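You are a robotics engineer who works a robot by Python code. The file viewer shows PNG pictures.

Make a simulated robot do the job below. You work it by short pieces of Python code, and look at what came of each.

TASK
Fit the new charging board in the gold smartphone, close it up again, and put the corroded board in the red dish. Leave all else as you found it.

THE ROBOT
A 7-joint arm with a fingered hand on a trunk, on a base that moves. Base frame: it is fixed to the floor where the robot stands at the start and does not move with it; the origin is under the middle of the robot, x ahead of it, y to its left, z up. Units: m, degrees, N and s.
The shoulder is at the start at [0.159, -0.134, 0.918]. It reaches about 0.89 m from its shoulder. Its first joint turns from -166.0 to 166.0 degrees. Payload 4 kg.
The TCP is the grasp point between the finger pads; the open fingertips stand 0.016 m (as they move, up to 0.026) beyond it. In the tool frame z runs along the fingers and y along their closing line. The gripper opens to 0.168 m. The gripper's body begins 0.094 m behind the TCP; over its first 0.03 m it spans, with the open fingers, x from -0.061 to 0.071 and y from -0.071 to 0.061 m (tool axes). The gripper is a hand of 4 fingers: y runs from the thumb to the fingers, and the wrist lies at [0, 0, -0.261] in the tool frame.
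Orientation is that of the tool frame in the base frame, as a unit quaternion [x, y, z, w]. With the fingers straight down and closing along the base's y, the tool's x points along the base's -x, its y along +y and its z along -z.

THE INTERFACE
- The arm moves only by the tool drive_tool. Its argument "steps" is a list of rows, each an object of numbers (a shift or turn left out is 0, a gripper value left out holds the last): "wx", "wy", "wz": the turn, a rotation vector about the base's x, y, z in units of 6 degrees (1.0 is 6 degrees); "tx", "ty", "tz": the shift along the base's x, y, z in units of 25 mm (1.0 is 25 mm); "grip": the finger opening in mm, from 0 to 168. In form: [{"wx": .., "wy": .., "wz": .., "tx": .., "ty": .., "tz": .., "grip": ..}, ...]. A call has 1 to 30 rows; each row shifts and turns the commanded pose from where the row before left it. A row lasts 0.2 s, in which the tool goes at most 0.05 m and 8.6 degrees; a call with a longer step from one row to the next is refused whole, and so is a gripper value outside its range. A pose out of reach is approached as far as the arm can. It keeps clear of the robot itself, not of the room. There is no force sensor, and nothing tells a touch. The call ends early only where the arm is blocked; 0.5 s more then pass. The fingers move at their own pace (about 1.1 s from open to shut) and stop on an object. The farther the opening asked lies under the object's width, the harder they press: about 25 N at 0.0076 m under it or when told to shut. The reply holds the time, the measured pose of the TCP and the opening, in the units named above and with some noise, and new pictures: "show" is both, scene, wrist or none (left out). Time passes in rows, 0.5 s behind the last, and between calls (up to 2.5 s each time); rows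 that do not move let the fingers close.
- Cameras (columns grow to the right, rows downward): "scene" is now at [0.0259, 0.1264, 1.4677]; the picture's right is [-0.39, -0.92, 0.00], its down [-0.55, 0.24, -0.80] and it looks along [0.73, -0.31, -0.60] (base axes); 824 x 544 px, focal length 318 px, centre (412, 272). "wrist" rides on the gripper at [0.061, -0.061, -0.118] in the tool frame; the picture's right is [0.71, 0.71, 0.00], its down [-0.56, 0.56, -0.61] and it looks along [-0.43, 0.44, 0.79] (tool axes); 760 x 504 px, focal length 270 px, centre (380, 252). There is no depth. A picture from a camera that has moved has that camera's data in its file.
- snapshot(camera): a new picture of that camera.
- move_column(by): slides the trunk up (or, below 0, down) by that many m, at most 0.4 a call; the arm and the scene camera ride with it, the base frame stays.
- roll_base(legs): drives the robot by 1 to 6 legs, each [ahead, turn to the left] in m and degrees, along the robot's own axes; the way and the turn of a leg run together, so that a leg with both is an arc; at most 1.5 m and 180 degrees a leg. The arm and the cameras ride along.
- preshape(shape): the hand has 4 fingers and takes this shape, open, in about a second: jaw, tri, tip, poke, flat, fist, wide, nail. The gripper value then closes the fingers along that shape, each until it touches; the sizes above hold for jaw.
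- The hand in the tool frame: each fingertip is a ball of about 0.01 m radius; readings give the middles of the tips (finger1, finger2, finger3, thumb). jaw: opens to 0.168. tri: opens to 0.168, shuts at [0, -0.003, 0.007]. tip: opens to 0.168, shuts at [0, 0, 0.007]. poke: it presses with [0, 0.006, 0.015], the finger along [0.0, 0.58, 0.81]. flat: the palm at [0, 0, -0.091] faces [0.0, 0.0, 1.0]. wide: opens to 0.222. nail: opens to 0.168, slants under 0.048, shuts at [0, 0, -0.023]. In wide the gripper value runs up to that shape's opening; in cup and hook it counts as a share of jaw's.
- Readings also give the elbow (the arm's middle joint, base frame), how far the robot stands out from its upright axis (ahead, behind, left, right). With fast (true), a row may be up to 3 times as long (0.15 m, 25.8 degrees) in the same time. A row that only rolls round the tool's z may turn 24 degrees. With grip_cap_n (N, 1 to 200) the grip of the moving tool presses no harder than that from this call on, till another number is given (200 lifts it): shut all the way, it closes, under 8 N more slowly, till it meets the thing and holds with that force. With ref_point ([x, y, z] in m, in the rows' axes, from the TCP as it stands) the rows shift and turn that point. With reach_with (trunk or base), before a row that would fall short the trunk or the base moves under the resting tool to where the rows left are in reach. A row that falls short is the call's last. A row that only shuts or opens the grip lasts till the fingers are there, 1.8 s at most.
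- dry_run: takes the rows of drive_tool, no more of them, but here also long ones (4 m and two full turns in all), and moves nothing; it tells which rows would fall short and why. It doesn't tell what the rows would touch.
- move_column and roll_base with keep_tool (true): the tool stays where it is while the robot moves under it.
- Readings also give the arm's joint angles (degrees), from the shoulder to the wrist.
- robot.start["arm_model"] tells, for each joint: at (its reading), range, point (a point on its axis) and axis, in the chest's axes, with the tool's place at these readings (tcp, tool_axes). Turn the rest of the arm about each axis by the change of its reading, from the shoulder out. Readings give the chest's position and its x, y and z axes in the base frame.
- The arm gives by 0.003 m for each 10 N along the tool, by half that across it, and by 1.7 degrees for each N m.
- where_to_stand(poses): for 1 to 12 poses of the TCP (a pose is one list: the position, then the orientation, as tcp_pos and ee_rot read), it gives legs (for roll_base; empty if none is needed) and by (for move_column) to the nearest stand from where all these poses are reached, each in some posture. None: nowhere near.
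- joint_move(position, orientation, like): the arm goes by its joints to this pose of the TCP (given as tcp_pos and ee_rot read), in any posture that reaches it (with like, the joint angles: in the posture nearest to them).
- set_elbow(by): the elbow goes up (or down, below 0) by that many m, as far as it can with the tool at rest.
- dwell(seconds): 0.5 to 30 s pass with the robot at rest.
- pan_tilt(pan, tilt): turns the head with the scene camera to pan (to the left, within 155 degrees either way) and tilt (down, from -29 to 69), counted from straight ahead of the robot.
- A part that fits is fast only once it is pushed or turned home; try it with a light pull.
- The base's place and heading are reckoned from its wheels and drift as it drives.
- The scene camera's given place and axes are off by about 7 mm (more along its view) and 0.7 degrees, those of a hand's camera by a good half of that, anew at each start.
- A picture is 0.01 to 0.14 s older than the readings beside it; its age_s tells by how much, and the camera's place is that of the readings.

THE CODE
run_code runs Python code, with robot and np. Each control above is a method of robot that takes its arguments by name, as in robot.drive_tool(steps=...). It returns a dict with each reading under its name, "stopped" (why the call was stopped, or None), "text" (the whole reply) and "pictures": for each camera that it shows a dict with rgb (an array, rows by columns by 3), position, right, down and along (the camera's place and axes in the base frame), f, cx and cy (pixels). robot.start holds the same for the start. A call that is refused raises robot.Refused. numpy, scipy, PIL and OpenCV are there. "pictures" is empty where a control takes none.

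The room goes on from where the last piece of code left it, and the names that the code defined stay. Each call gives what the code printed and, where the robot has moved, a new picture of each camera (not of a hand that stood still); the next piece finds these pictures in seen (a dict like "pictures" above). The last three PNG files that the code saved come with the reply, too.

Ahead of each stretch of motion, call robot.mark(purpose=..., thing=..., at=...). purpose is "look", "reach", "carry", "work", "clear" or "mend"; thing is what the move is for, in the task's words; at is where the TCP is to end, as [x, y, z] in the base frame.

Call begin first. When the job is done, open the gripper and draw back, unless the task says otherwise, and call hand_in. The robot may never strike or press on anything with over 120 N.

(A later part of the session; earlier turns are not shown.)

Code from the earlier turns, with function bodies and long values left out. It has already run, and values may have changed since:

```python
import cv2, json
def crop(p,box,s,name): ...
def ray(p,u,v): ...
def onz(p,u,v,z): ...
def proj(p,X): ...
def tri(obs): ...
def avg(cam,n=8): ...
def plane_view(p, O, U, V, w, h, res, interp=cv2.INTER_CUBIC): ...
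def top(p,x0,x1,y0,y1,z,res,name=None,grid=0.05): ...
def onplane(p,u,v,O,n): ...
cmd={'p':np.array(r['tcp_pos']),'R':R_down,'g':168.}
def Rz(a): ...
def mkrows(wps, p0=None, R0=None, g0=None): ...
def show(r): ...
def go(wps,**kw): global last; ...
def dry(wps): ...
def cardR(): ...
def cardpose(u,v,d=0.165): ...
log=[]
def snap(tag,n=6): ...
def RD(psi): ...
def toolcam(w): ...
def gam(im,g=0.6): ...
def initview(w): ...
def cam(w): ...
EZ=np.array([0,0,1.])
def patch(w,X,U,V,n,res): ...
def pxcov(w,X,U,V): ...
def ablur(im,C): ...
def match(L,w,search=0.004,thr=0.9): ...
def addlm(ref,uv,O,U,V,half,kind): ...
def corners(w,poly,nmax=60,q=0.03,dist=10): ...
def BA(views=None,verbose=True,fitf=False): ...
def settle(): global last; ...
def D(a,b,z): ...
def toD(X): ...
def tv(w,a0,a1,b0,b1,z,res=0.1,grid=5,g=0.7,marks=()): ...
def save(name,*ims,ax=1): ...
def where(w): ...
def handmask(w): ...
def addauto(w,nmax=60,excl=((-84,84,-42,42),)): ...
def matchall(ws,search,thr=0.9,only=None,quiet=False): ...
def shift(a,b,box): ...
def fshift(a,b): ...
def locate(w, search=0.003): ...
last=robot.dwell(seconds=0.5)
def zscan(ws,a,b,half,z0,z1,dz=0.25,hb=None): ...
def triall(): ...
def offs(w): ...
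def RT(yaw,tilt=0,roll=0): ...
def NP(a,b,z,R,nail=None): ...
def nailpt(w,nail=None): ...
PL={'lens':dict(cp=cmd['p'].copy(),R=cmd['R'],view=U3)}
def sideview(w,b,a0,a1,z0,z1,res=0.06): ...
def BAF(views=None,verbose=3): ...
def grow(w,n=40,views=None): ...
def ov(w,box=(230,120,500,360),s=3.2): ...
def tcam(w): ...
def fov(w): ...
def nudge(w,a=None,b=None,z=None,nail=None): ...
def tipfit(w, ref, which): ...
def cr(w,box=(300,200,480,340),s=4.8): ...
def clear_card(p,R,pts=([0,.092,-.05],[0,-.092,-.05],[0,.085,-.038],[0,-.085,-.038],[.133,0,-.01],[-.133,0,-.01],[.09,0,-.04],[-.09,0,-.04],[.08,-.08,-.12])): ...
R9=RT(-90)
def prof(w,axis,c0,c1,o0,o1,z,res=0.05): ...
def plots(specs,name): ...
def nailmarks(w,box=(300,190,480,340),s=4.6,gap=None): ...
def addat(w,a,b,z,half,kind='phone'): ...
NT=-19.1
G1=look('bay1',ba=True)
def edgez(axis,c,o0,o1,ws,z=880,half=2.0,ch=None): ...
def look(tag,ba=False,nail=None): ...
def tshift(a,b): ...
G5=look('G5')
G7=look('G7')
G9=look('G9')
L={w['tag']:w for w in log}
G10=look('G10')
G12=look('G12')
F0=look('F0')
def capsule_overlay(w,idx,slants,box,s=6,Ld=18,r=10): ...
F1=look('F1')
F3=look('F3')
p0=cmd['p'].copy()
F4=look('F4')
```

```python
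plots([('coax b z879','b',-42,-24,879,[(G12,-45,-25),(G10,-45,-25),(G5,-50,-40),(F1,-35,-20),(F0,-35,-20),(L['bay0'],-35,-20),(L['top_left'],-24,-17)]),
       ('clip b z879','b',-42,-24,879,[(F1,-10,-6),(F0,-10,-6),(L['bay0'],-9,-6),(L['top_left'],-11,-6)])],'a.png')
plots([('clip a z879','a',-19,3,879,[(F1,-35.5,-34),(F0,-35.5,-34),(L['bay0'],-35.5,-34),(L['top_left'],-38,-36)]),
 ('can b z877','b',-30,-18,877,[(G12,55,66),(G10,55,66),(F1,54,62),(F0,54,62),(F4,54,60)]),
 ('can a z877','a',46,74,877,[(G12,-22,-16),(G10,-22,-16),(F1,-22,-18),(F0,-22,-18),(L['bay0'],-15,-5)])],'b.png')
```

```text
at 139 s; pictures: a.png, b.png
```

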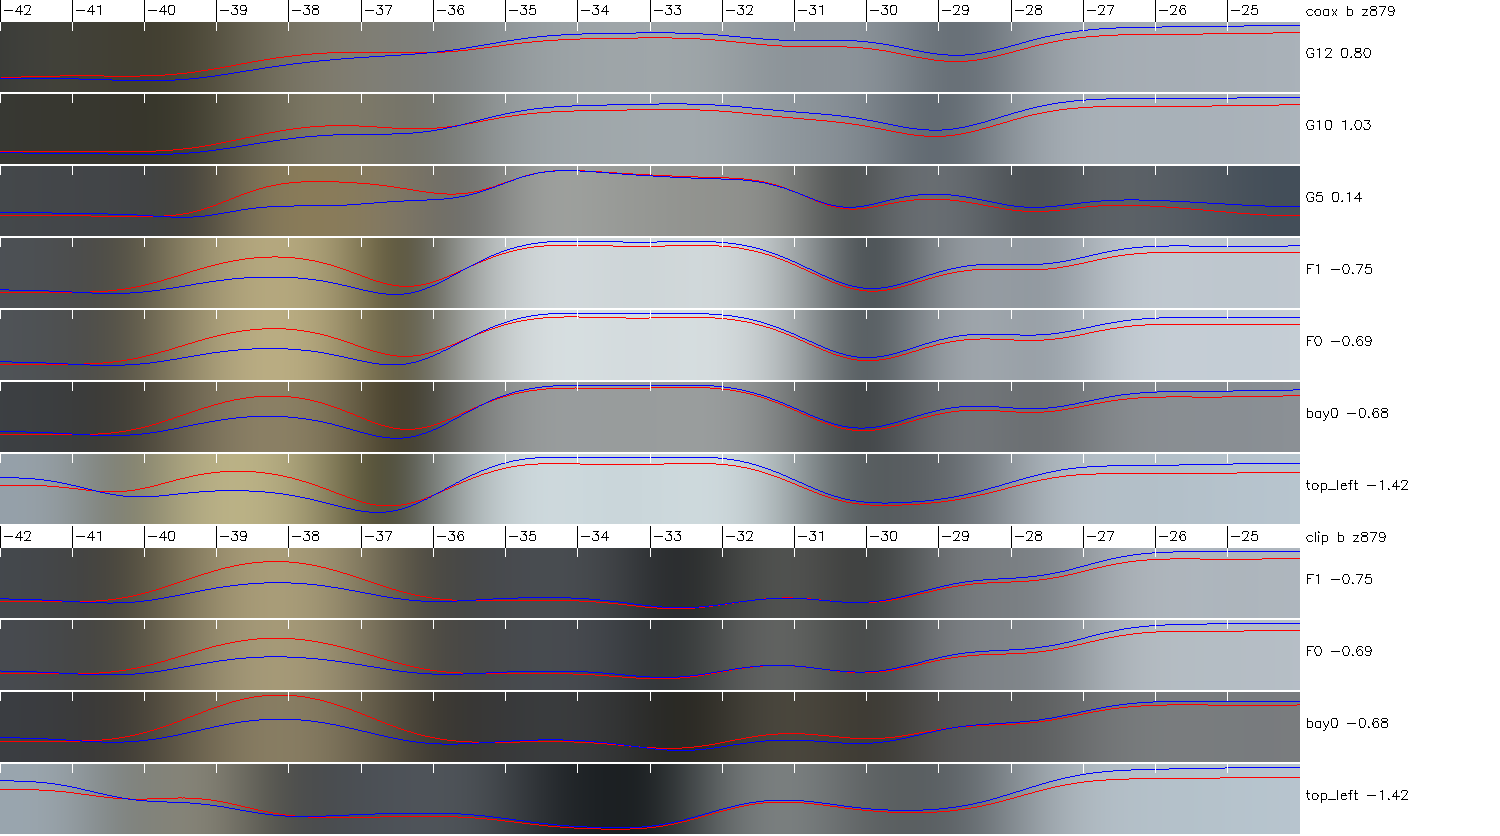

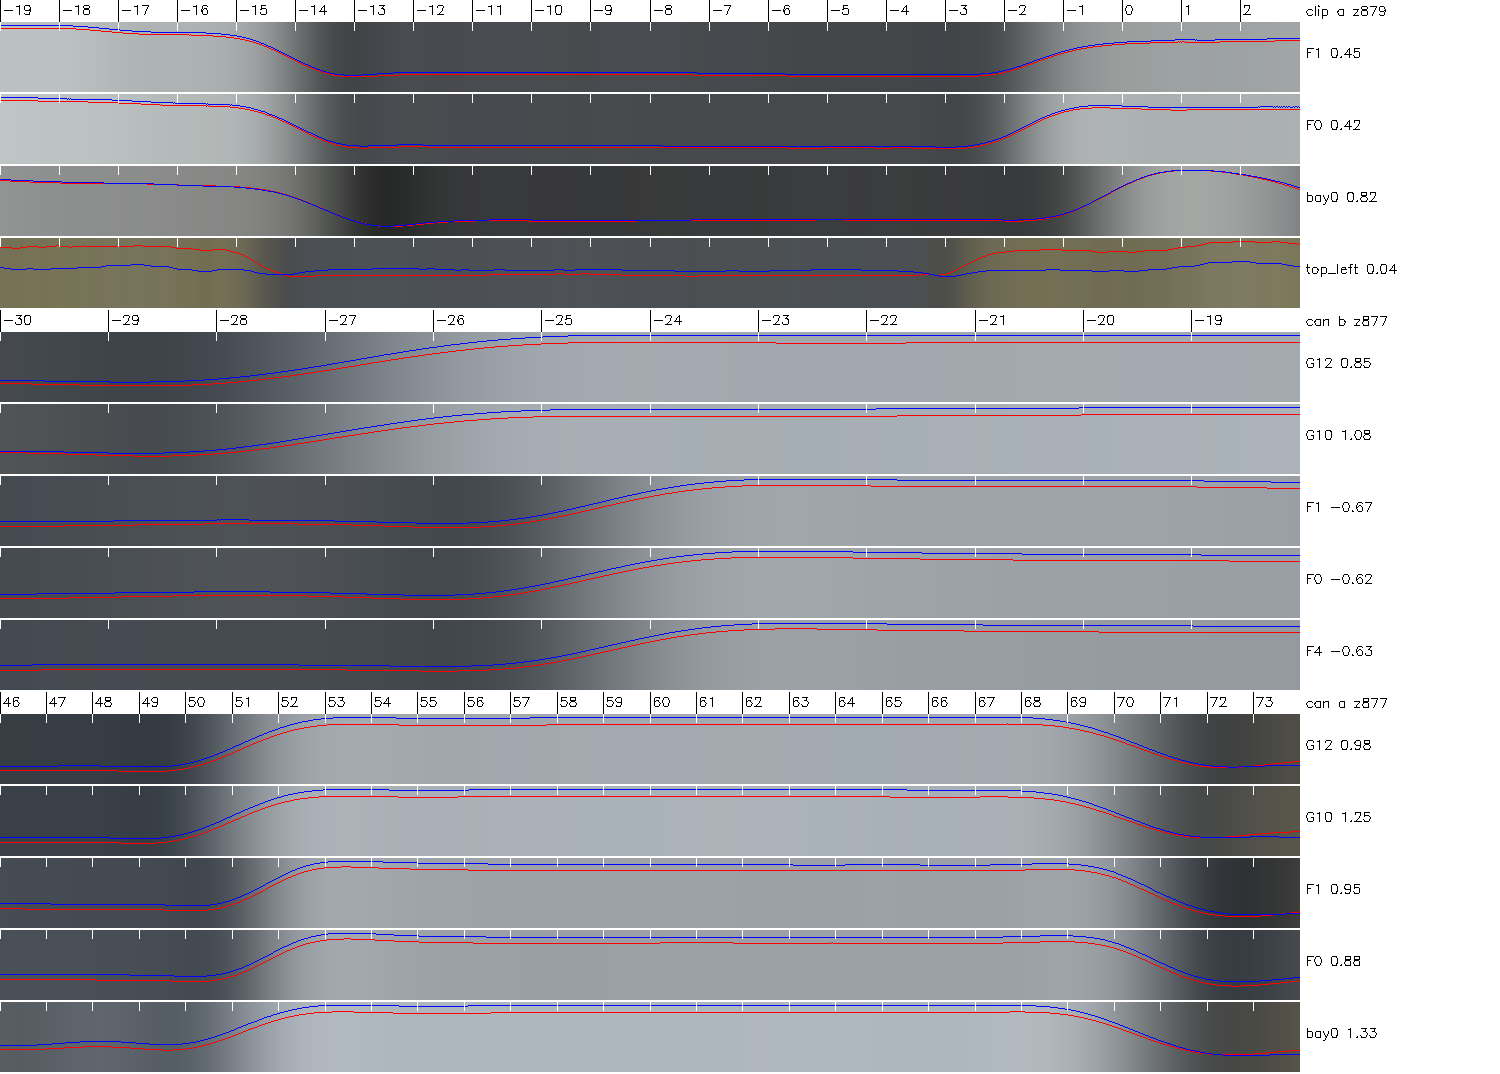

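```python
print(L['card2'].keys()); 
save('a.png',gam(L['card2']['rgb']))
save('b.png',gam(L['card1']['rgb']))
import os; print([f for f in os.listdir('.') if f.endswith('png')])
```

```text
dict_keys(['position', 'right', 'down', 'along', 'f', 'cx', 'cy', 'age_s', 'rgb', 'tcp', 'quat', 'cp', 'cR', 'tag', 'tips', 'q', 'opening', 'R2', 'p2', 'R1', 'p1', 'R', 'p', 'gray', 'obs'])
['t.png', 'a.png', 'c.png', 'b.png']
at 139 s; pictures: a.png, b.png
```

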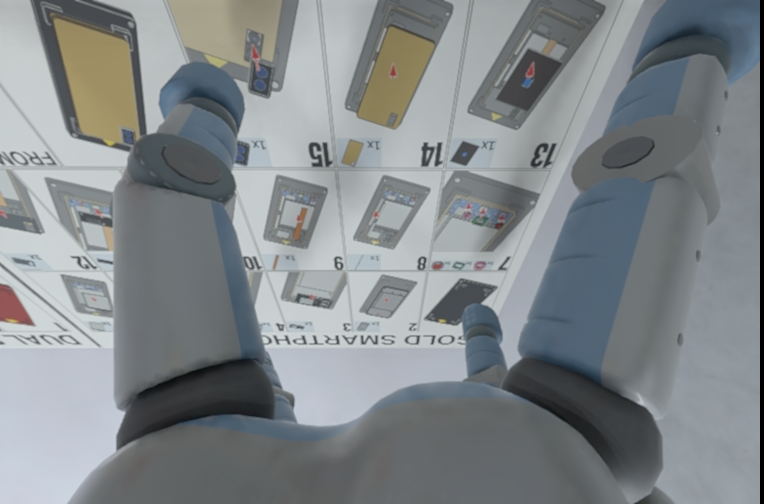

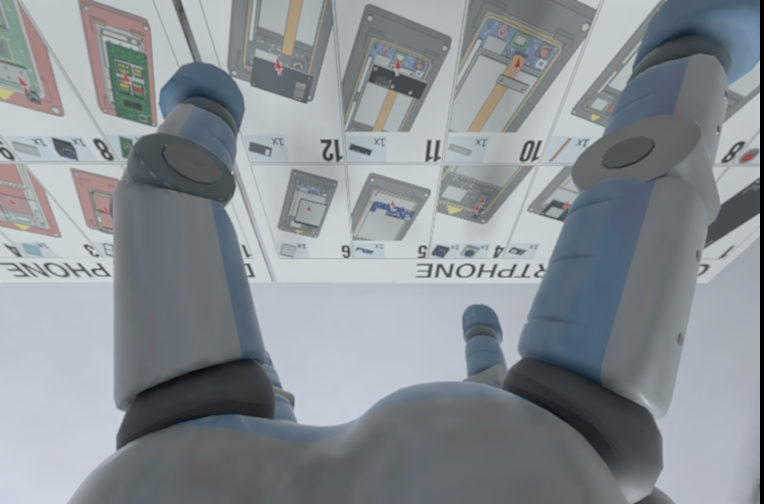

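```python
im=L['card2']['rgb'][165:280,255:545]; im=cv2.resize(im,None,fx=5,fy=5,interpolation=cv2.INTER_CUBIC)[::-1,::-1]
save('a.png',im.copy())
for w in log:
    if any(k in w['tag'] for k in('grip','_up','_set','_over','_low','edge','_d')) : print(w['tag'],w['opening'],np.round(np.array(w['tips'])*1e3,1).tolist())
```

```text
lens_d1 0.0409 [[124.1, -0.3, -13.6], [0.1, 29.6, -22.8], [-123.6, -0.2, -13.1], [-0.4, -30.5, -22.5]]
lens_d 0.0409 [[124.1, -0.3, -13.6], [0.1, 29.6, -22.8], [-123.6, -0.2, -13.1], [-0.4, -30.5, -22.5]]
lens_d 0.0409 [[124.1, -0.3, -13.6], [0.1, 29.6, -22.8], [-123.6, -0.2, -13.1], [-0.4, -30.5, -22.5]]
lens_d 0.0409 [[124.1, -0.3, -13.6], [0.1, 29.6, -22.8], [-123.6, -0.2, -13.1], [-0.4, -30.5, -22.5]]
lens_d 0.0409 [[124.1, -0.3, -13.6], [0.1, 29.6, -22.8], [-123.6, -0.2, -13.1], [-0.4, -30.5, -22.5]]
lens_grip 0.0196 [[113.4, -0.9, -5.6], [0.4, 19.9, -22.7], [-114.7, -0.1, -4.8], [0.6, -19.6, -22.4]]
lens_grip2 0.0196 [[104.9, 0.9, 0.8], [0.4, 19.9, -22.7], [-105.0, 0.1, 0.0], [0.6, -19.6, -22.4]]
lens_grip3 0.0195 [[102.1, 0.2, 2.9], [0.4, 19.9, -22.7], [-102.2, -0.1, 3.3], [0.6, -19.6, -22.4]]
lens_up 0.0195 [[99.4, 0.1, 5.9], [0.4, 19.9, -22.7], [-98.9, 0.7, 4.2], [0.6, -19.6, -22.4]]
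lens_up2 0.0196 [[114.2, 0.4, -3.9], [0.5, 20.1, -23.0], [-116.5, 0.3, -5.1], [-0.2, -19.7, -21.7]]
lens_low 0.0196 [[114.0, -0.2, -6.7], [0.5, 20.1, -23.0], [-117.8, 0.3, -7.3], [-0.2, -19.7, -21.7]]
lens_low1 0.0196 [[115.8, -0.1, -7.4], [0.5, 20.1, -23.0], [-118.7, -1.1, -8.0], [-0.2, -19.7, -21.7]]
lens_edge 0.0196 [[114.9, 0.3, -6.5], [0.5, 20.1, -23.0], [-118.7, -1.1, -8.0], [-0.2, -19.7, -21.7]]
lens_set 0.0197 [[114.9, 0.3, -6.5], [0.5, 20.1, -23.0], [-118.7, -1.1, -8.0], [0.3, -18.6, -23.2]]
back_low 0.0609 [[124.3, 0.0, -12.6], [0.0, 38.4, -6.8], [-124.0, -0.6, -11.9], [0.0, -40.3, -6.9]]
back_grip 0.0532 [[122.5, 0.2, -10.9], [-0.7, 34.8, -17.0], [-122.1, 0.2, -11.2], [0.8, -34.9, -17.6]]
back_low2 0.0861 [[124.2, -0.5, -12.6], [0.4, 53.2, 6.2], [-124.5, 0.5, -13.2], [-0.3, -52.1, 7.0]]
back_grip2 0.0722 [[116.4, -0.4, -5.9], [-0.2, 46.1, 7.0], [-116.6, 0.0, -7.2], [0.0, -44.2, 5.3]]
back_low3 0.0861 [[123.9, 0.3, -12.9], [0.1, 51.6, 5.8], [-123.9, 0.2, -13.6], [-0.7, -52.9, 6.4]]
back_grip3 0.0747 [[107.3, -0.3, -0.2], [0.0, 44.1, 5.7], [-106.5, -0.1, 0.6], [-0.2, -47.7, 6.3]]
back_set 0.0721 [[105.9, -0.3, 1.2], [0.0, 45.3, 6.0], [-106.2, -0.2, 1.2], [-0.1, -46.6, 7.2]]
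back_set2 0.0721 [[105.9, -0.3, 1.2], [0.0, 45.3, 6.0], [-106.2, -0.2, 1.2], [-0.1, -46.6, 7.2]]
sheet_d1 0.0134 [[124.0, 0.1, -12.2], [-0.1, 16.9, -24.3], [-123.7, 0.3, -12.7], [0.2, -16.0, -23.9]]
sheet_d2 0.0134 [[124.2, 0.1, -13.3], [-0.1, 16.9, -24.3], [-123.7, 0.3, -12.7], [0.2, -16.0, -23.9]]
sheet_grip 0.0001 [[111.4, -0.8, -1.6], [0.1, 8.5, -24.4], [-113.8, -0.3, -4.7], [0.5, -7.3, -24.6]]
sheet_up 0.0001 [[102.1, 0.2, 2.6], [-0.1, 8.0, -24.5], [-107.4, 0.9, 0.4], [0.5, -7.3, -24.6]]
sheet_d3 0.0103 [[124.2, 0.4, -12.4], [0.2, 15.5, -23.0], [-124.0, -0.3, -11.5], [0.2, -14.7, -24.5]]
sheet_grip2 0.0035 [[112.5, 0.4, -2.5], [0.2, 11.3, -22.3], [-114.5, 0.3, -5.0], [0.3, -11.3, -22.4]]
sheet_up2 0.0029 [[109.6, 0.3, -0.5], [0.2, 11.3, -22.3], [-103.6, -0.1, 1.6], [0.3, -11.3, -22.4]]
sheet_over 0.0024 [[119.3, 0.3, -8.2], [-0.2, 12.1, -23.5], [-114.2, -0.1, -4.8], [0.3, -11.3, -22.4]]
sheet_set 0.0025 [[119.3, 0.3, -8.2], [-0.5, 12.1, -22.4], [-114.2, -0.1, -4.8], [0.3, -11.3, -22.4]]
top_d1 0.0323 [[124.3, 0.1, -12.0], [-0.2, 26.5, -22.9], [-123.6, 0.2, -12.4], [0.3, -26.6, -23.4]]
top_d2 0.0323 [[124.2, 0.3, -12.6], [-0.2, 26.5, -22.9], [-123.6, 0.2, -12.4], [0.3, -26.6, -23.4]]
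top_d3 0.0323 [[124.2, 0.3, -12.6], [-0.2, 26.5, -22.9], [-123.6, 0.2, -12.4], [0.3, -26.6, -23.4]]
top_grip 0.0289 [[115.2, -0.3, -5.2], [-0.2, 23.8, -23.8], [-112.0, 0.3, -2.5], [-0.6, -23.1, -24.0]]
top_up 0.0287 [[107.7, -0.3, -0.3], [-0.3, 23.8, -24.4], [-109.1, 0.5, 0.0], [-0.6, -23.1, -24.0]]
top_over 0.0288 [[115.6, -0.1, -5.5], [-0.1, 24.1, -24.0], [-115.9, 0.5, -4.5], [-0.6, -23.1, -24.0]]
top_set 0.0294 [[116.7, 0.5, -4.7], [-0.2, 23.2, -24.8], [-115.9, 0.5, -4.5], [-0.6, -23.1, -24.0]]
spk_d1 0.0201 [[123.9, 0.8, -12.2], [0.3, 18.8, -24.2], [-123.8, -0.2, -12.7], [0.2, -19.9, -23.2]]
spk_d2 0.0202 [[123.9, 0.8, -12.2], [0.3, 18.8, -24.2], [-123.8, -0.2, -12.7], [-0.1, -19.2, -24.3]]
spk_grip 0.0138 [[110.4, 0.1, -1.6], [0.5, 15.2, -23.9], [-109.9, -0.1, -1.8], [-0.3, -15.2, -25.1]]
spk_up 0.0127 [[113.8, 0.1, -4.2], [0.5, 15.2, -23.9], [-113.0, -0.2, -4.6], [-0.7, -14.8, -23.9]]
spk_over 0.0128 [[119.8, -0.1, -8.9], [0.3, 16.0, -24.6], [-121.2, -0.6, -10.1], [-0.7, -14.8, -23.9]]
spk_set 0.0145 [[111.2, 0.0, -2.2], [-0.3, 14.3, -25.6], [-115.9, 0.0, -6.1], [-0.7, -14.8, -23.9]]
brk_d1 0.0222 [[121.9, -0.1, -10.9], [0.1, 12.9, 3.5], [-120.8, -0.2, -10.3], [-0.3, -15.9, 3.8]]
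brk_d2 0.021 [[124.1, 0.1, -13.8], [-0.1, 19.7, 7.2], [-123.3, 0.6, -12.4], [-0.2, -19.4, 7.3]]
at 139 s; pictures: a.png
```

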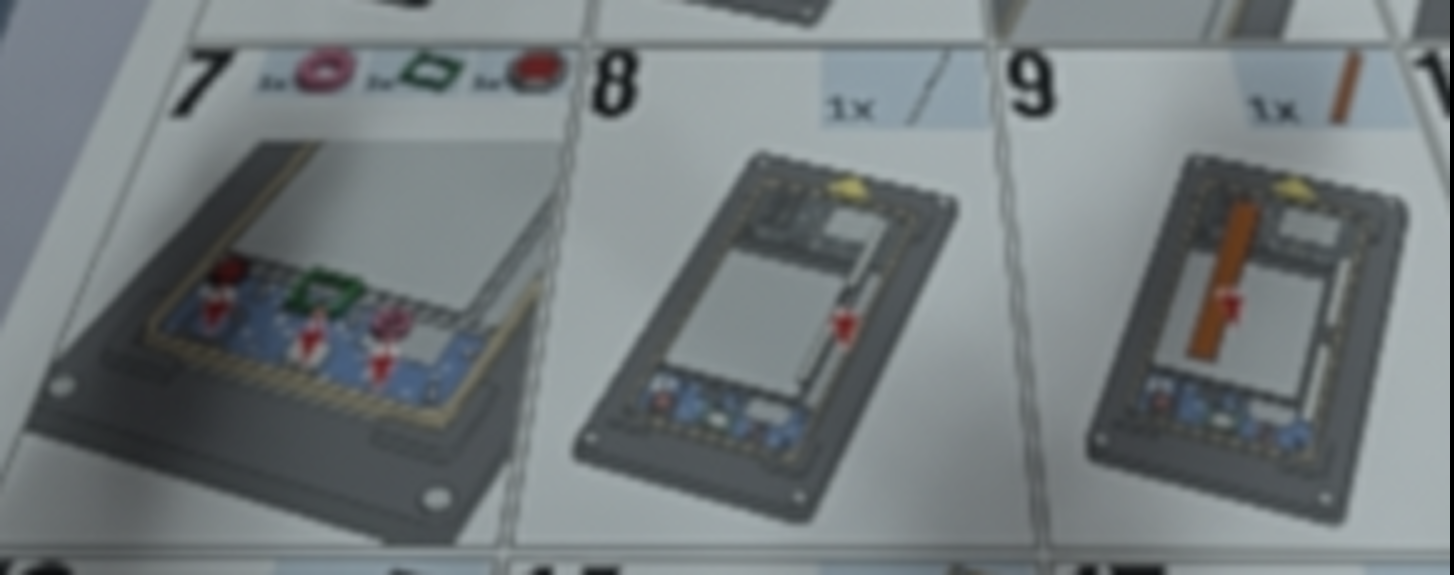

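```python
vs=[G5,G9,G1,G12,G10]
for w in vs+[F0,F1,F3,F4,L['bay0']]: print(w['tag'],np.round(toD(cam(w)['position']),0))
plots([('seal b z878','b',-27,-10,878,[(w,-73.5,-72) for w in (G7,G9,G1,G12,G10)]),
       ('gasket b z878','b',-12,10,878,[(w,-75,-71) for w in (G7,G9,G1,G12,G10,L['bay0'])])],'a.png')
plots([('motor b z878','b',16,33,878,[(w,-71.6,-70.4) for w in (G5,G9,G1,G12,F0,F1,F4,L['bay0'])]),
('seal a z878','a',-83,-64,878,[(w,-19.5,-17.5) for w in (G7,G9,G1,G12)]),
('gasket a z878','a',-83,-62,878,[(w,-3,2) for w in (G9,G1,G12,L['bay0'])])],'b.png')
```

```text
G5 [-119.  -53. 1020.]
G9 [-120.  -53. 1022.]
bay1 [-119.  -54. 1026.]
G12 [ -89. -153. 1028.]
G10 [ -89. -153.  996.]
F0 [ -69.   67. 1024.]
F1 [ -68.   66. 1011.]
F3 [ -68.   66. 1010.]
F4 [ -68.   66. 1021.]
bay0 [-111.   53. 1005.]
at 139 s; pictures: a.png, b.png
```

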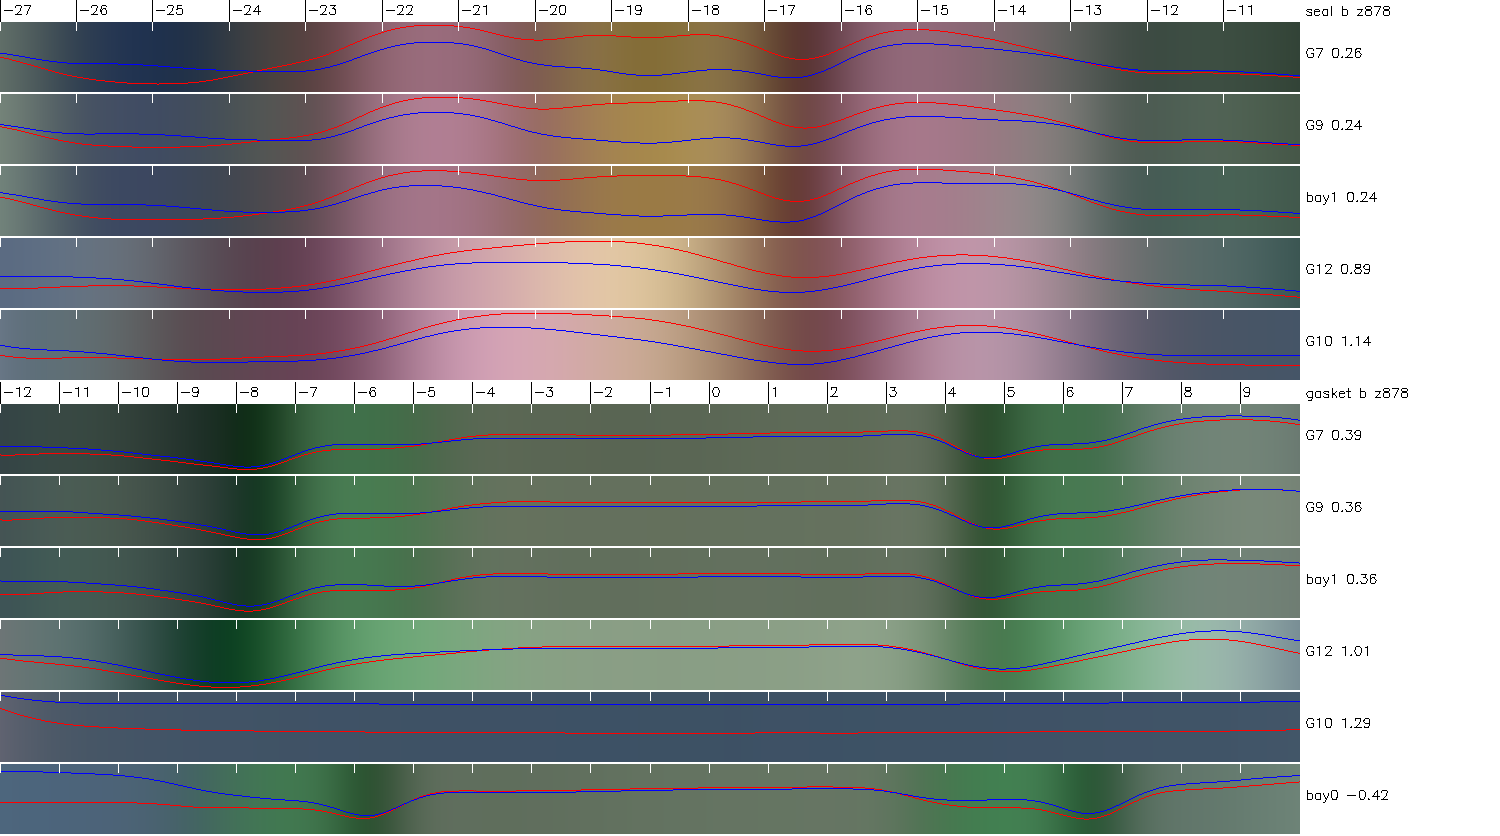

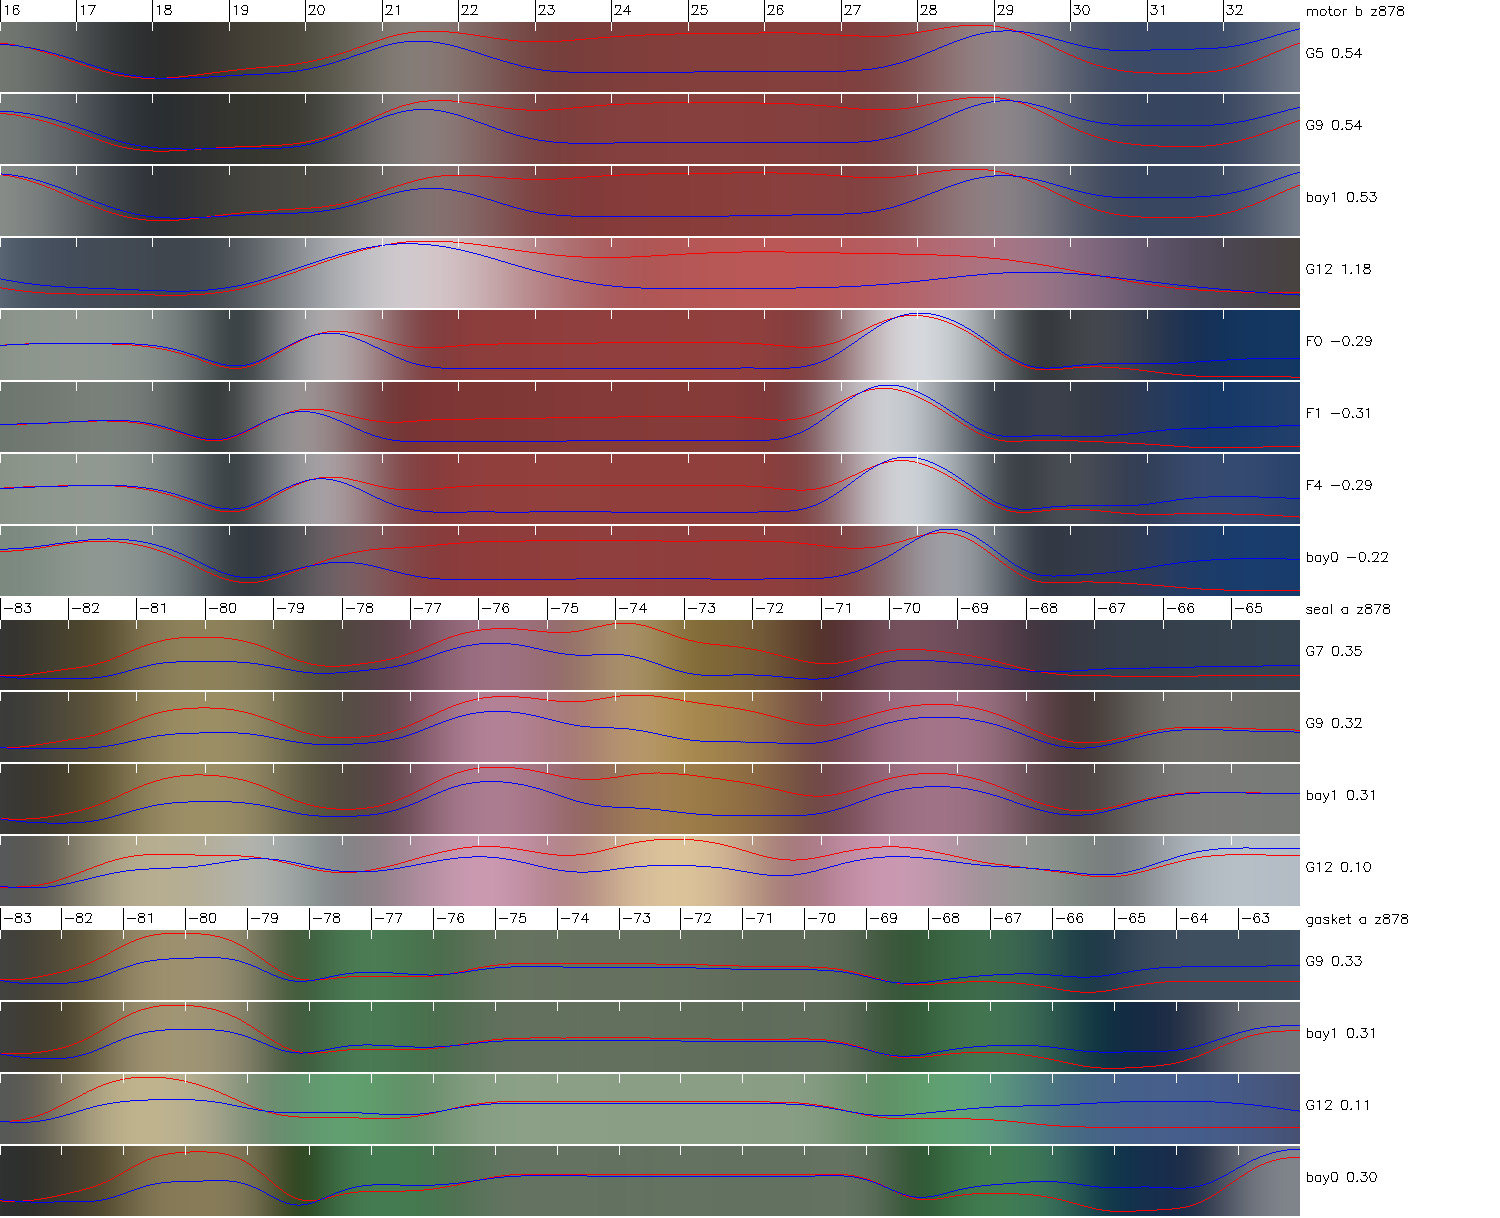

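```python
o=offs(F4); RF=RT(-90,0,1.8)
pt=NP(10.5,7.4,878.6,RF,NT)-o
robot.mark(purpose='carry',thing='orange flex cable',at=list(pt))
r=go([dict(p=pt+EZ*0.008,R=RF,step=0.008),dict(p=pt,step=0.003)])
F5=look('F5'); print(last['opening'],last['fingertips'])
save('a.png',cr(F4,(280,110,480,320),2.6),cr(F5,(280,110,480,320),2.6))
save('b.png',tv(F5,-85,-40,-20,40,876,res=0.07))
```

```text
t 140.8 stopped None tcp [0.5783, -0.0101, 0.8968] err mm [ 3.4  1.3 -1.3] rot err [-0.25 -0.03  0.16] open 0.083 tips [-0.0002, 0.0499, 0.0068] [-0.0003, -0.0504, 0.0065] q [76.5, -91.3, 51.1, 40.2, -19.7, 90.5, 19.5]
F5 n 41 52 sd [0.07 0.07 0.14] nail [ 10.67   7.92 879.03] p-cmd [1.98 1.87 0.02] R-cmd [-0.19 -0.08  0.13]
0.083 [[0.0972, -0.0006, 0.0051], [-0.0002, 0.0499, 0.0068], [-0.0984, -0.0004, 0.0052], [-0.0003, -0.0504, 0.0065]]
at 141 s; pictures: scene, wrist, t.png, a.png, b.png
```

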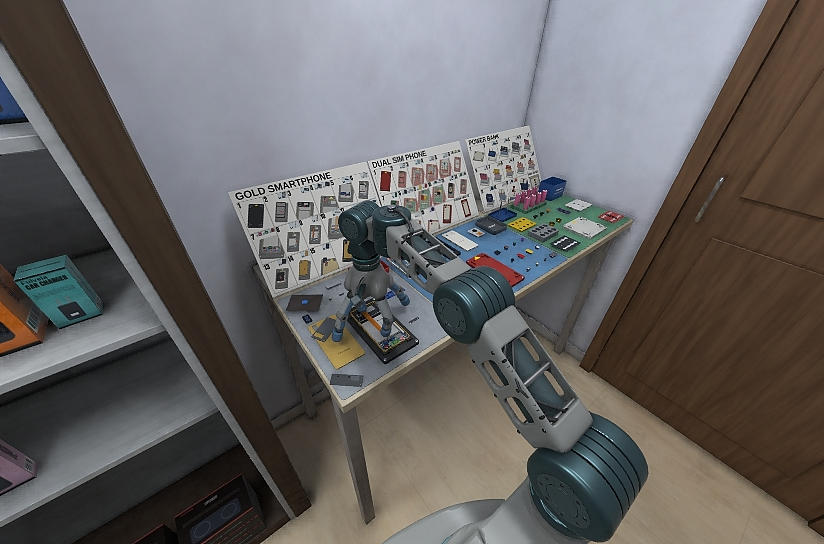

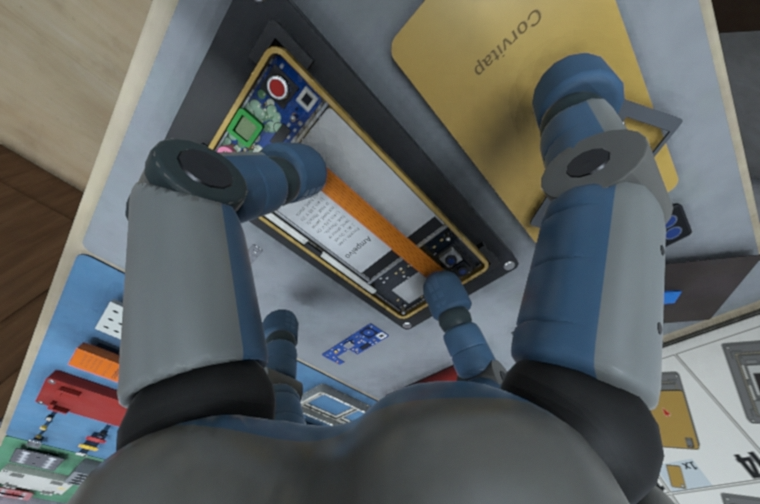

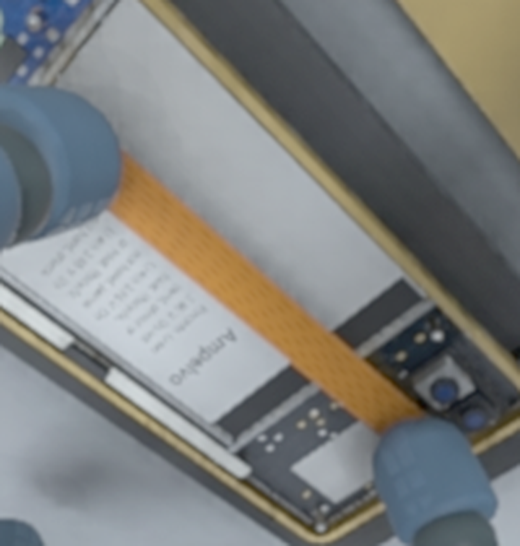

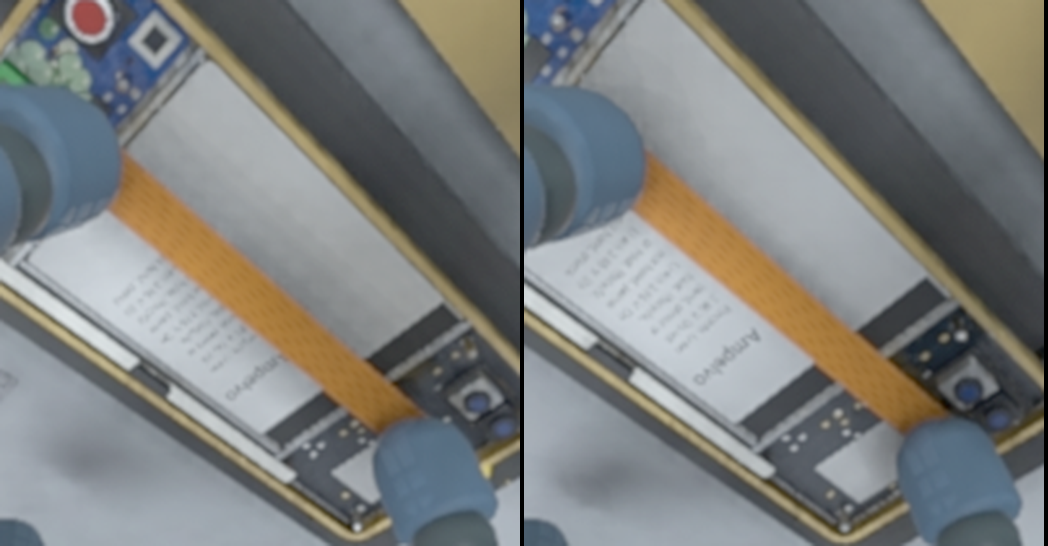

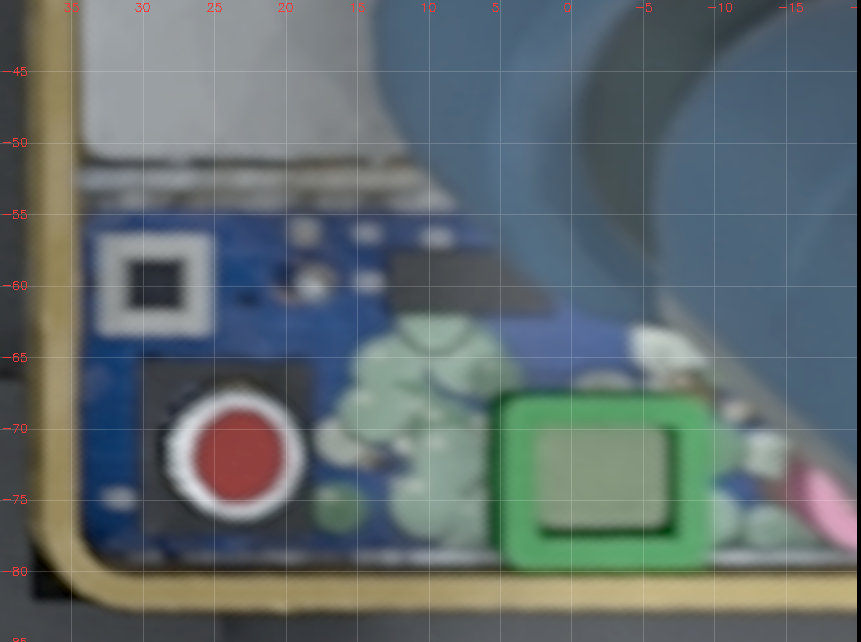

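```python
PL['flex'].update(cp=cmd['p'].copy(),R=RF,view=F5)
robot.mark(purpose='clear',thing='orange flex cable',at=list(cmd['p']+EZ*0.012))
r=go([dict(g=93,n=1),dict(n=1)])
F6=look('F6')
o=offs(F4)
pt=NP(-8.5,-30.8,887,R9,NT)-o
robot.mark(purpose='reach',thing='white coax cable',at=list(NP(-8.5,-30.8,877.3,R9,NT)))
r=go([dict(p=cmd['p']+EZ*0.012,step=0.006),dict(p=pt+EZ*0.004,R=R9,step=0.02),dict(p=pt,n=1)])
X0=look('X0'); PL['flex']['after']=X0; print(last['opening'],last['fingertips'])
save('a.png',cr(F5,(280,110,480,320),2.6),cr(F6,(280,110,480,320),2.6))
save('b.png',tv(X0,-90,85,-45,45,879.4,res=0.18,grid=10),tv(F6,-90,85,-45,45,879.4,res=0.18,grid=10))
```

```text
t 142.0 stopped None tcp [0.5783, -0.0102, 0.8968] err mm [ 3.4  1.2 -1.3] rot err [-0.09 -0.01  0.16] open 0.0929 tips [-0.0012, 0.055, 0.007] [-0.0005, -0.0564, 0.0052] q [76.5, -91.3, 51.1, 40.2, -19.7, 90.5, 19.5]
F6 n 32 43 sd [0.06 0.07 0.14] nail [ 10.78   7.62 878.45] p-cmd [ 2.16  1.58 -0.56] R-cmd [-0.12 -0.09  0.15]
t 143.6 stopped None tcp [0.5667, -0.0502, 0.9059] err mm [ 1.   3.2 -0.6] rot err [-0.11  0.23  0.15] open 0.0933 tips [-0.0012, 0.055, 0.007] [-0.0005, -0.0564, 0.0052] q [84.9, -94.6, 50.5, 39.7, -23.2, 90.0, 18.0]
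X0 n 36 49 sd [0.09 0.08 0.16] nail [ -8.81 -30.36 887.  ] p-cmd [ 1.61  1.6  -0.41] R-cmd [0.01 0.12 0.11]
0.0933 [[0.1237, -0.0003, -0.0137], [-0.0012, 0.055, 0.007], [-0.1236, 0.0, -0.0121], [-0.0005, -0.0564, 0.0052]]
at 144 s; pictures: scene, wrist, t.png, a.png, b.png
```

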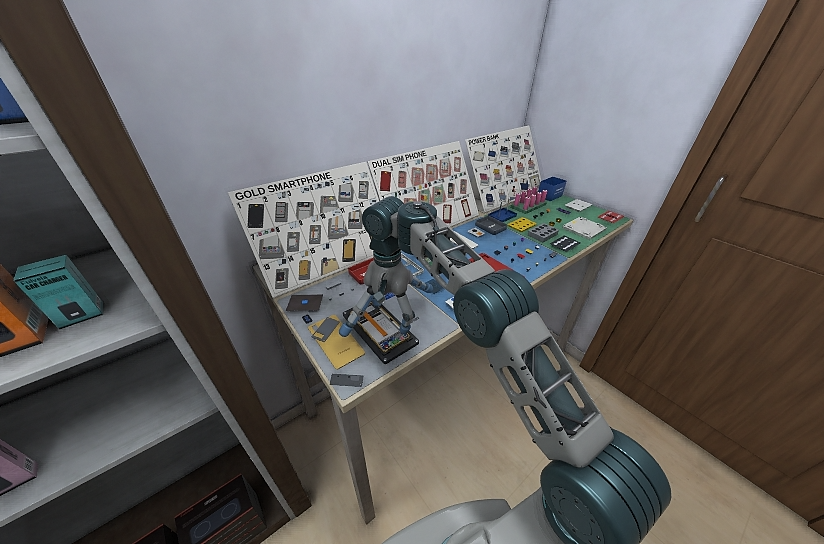

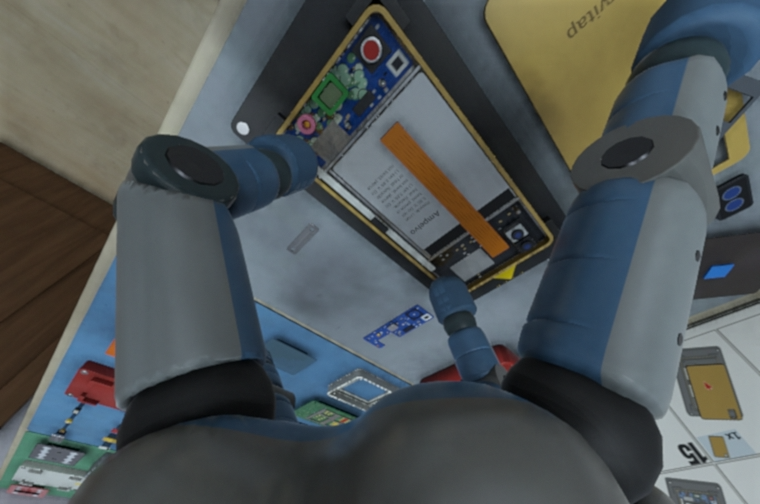

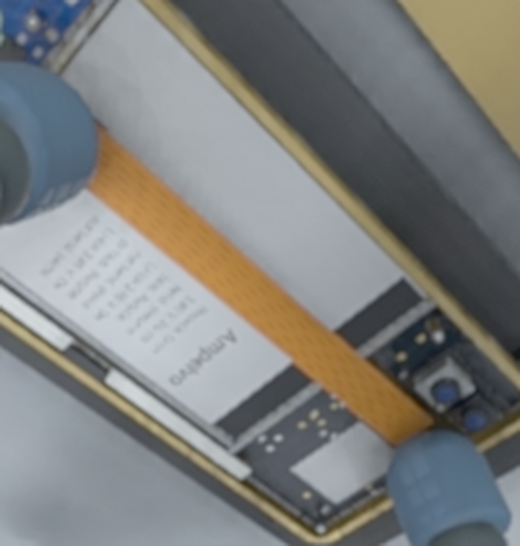

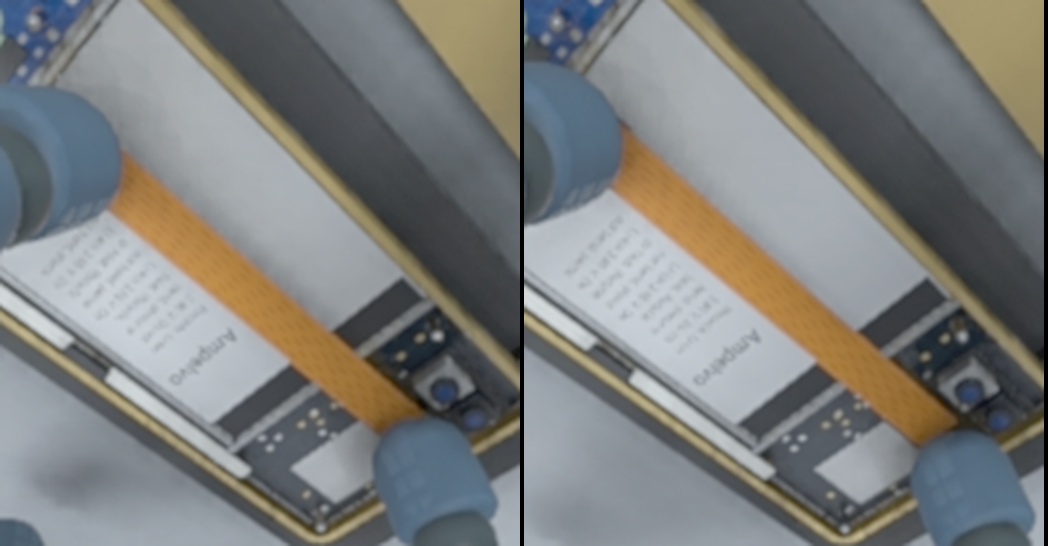

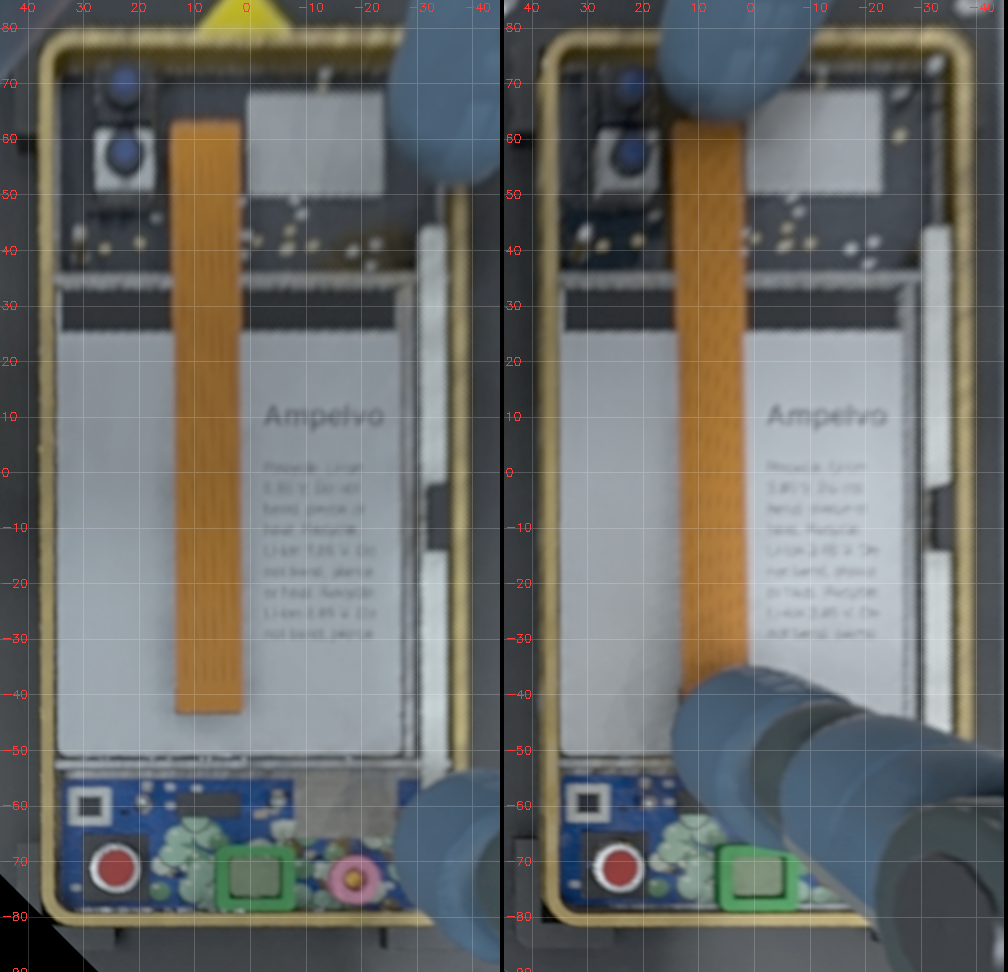

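```python
pt=nudge(X0,-8.6,-30.9,876.6,nail=NT)
r=go([dict(p=pt+EZ*0.004,step=0.006),dict(p=pt,step=0.002)])
X1=look('X1'); print(last['opening'],last['fingertips']); print(shift(X0,X1,(432,282,480,335)),shift(X0,X1,(235,140,305,200)))
save('a.png',cr(X1,(250,100,370,220),4.2),cr(X1,(390,230,510,350),4.2))
```

```text
t 144.8 stopped None tcp [0.5682, -0.0515, 0.8944] err mm [ 2.1  2.3 -1.7] rot err [-0.11  0.23 -0.01] open 0.0932 tips [-0.0012, 0.055, 0.007] [-0.0005, -0.0564, 0.0052] q [86.7, -96.3, 53.1, 37.1, -23.6, 90.0, 18.3]
X1 n 32 44 sd [0.09 0.08 0.15] nail [ -8.43 -30.72 876.55] p-cmd [ 1.74  1.83 -0.47] R-cmd [-0.05  0.14  0.06]
0.0932 [[0.1237, -0.0003, -0.0137], [-0.0012, 0.055, 0.007], [-0.1236, 0.0, -0.0121], [-0.0005, -0.0564, 0.0052]]
(array([-0.63, -0.93]), 0.7) (array([0.04, 0.33]), 0.82)
at 145 s; pictures: scene, wrist, t.png, a.png
```

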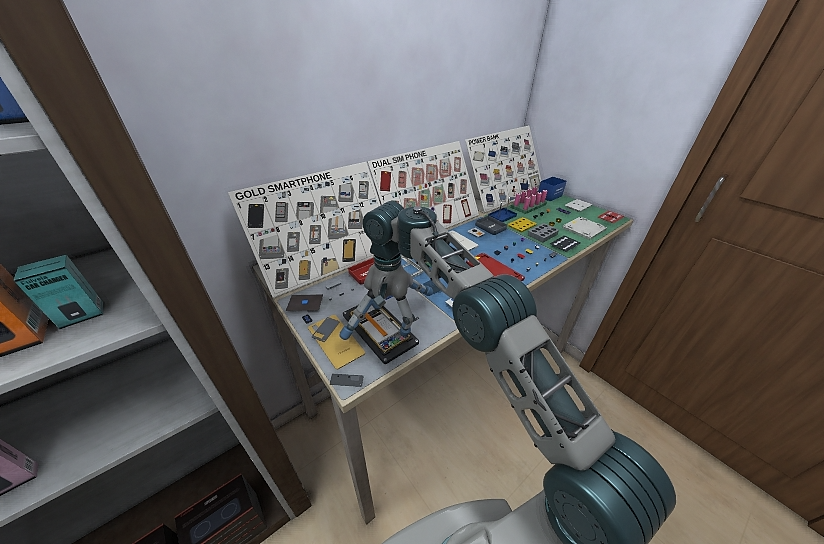

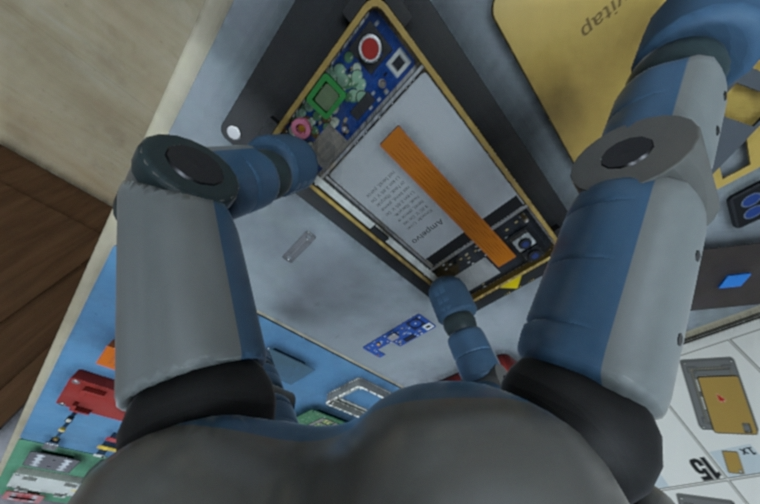

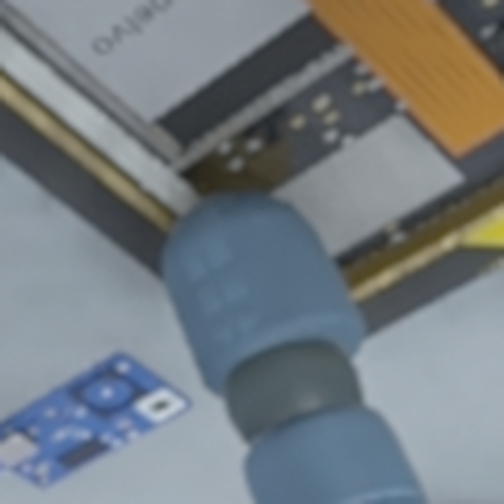

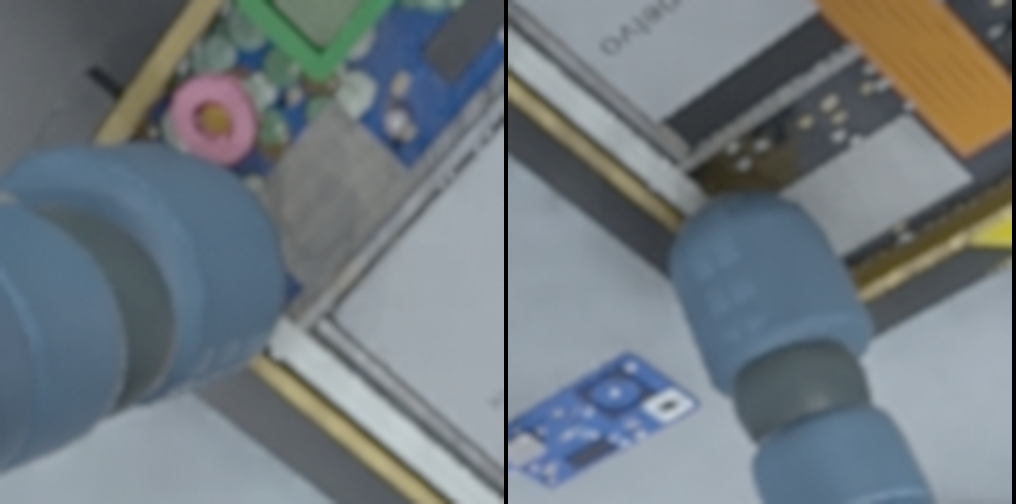

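```python
r=go([dict(g=86,n=1),dict(g=77,n=1),dict(n=3)])
X2=look('X2'); print(last['opening'],last['fingertips'])
save('a.png',cr(X2,(250,100,370,220),4.2),cr(X2,(390,230,510,350),4.2))
```

```text
t 146.5 stopped None tcp [0.5681, -0.0516, 0.8949] err mm [ 2.   2.2 -1.2] rot err [-0.11  0.23 -0.01] open 0.0811 tips [0.0004, 0.0493, 0.0061] [-0.0001, -0.0498, 0.0067] q [86.8, -96.3, 53.0, 37.2, -23.7, 90.0, 18.3]
X2 n 32 44 sd [0.09 0.08 0.16] nail [ -8.51 -30.7  876.56] p-cmd [ 1.65  1.82 -0.45] R-cmd [-0.01  0.13  0.02]
0.0811 [[0.1076, 0.0001, 0.0], [0.0004, 0.0493, 0.0061], [-0.0983, -0.0005, 0.0042], [-0.0001, -0.0498, 0.0067]]
at 147 s; pictures: scene, wrist, t.png, a.png
```

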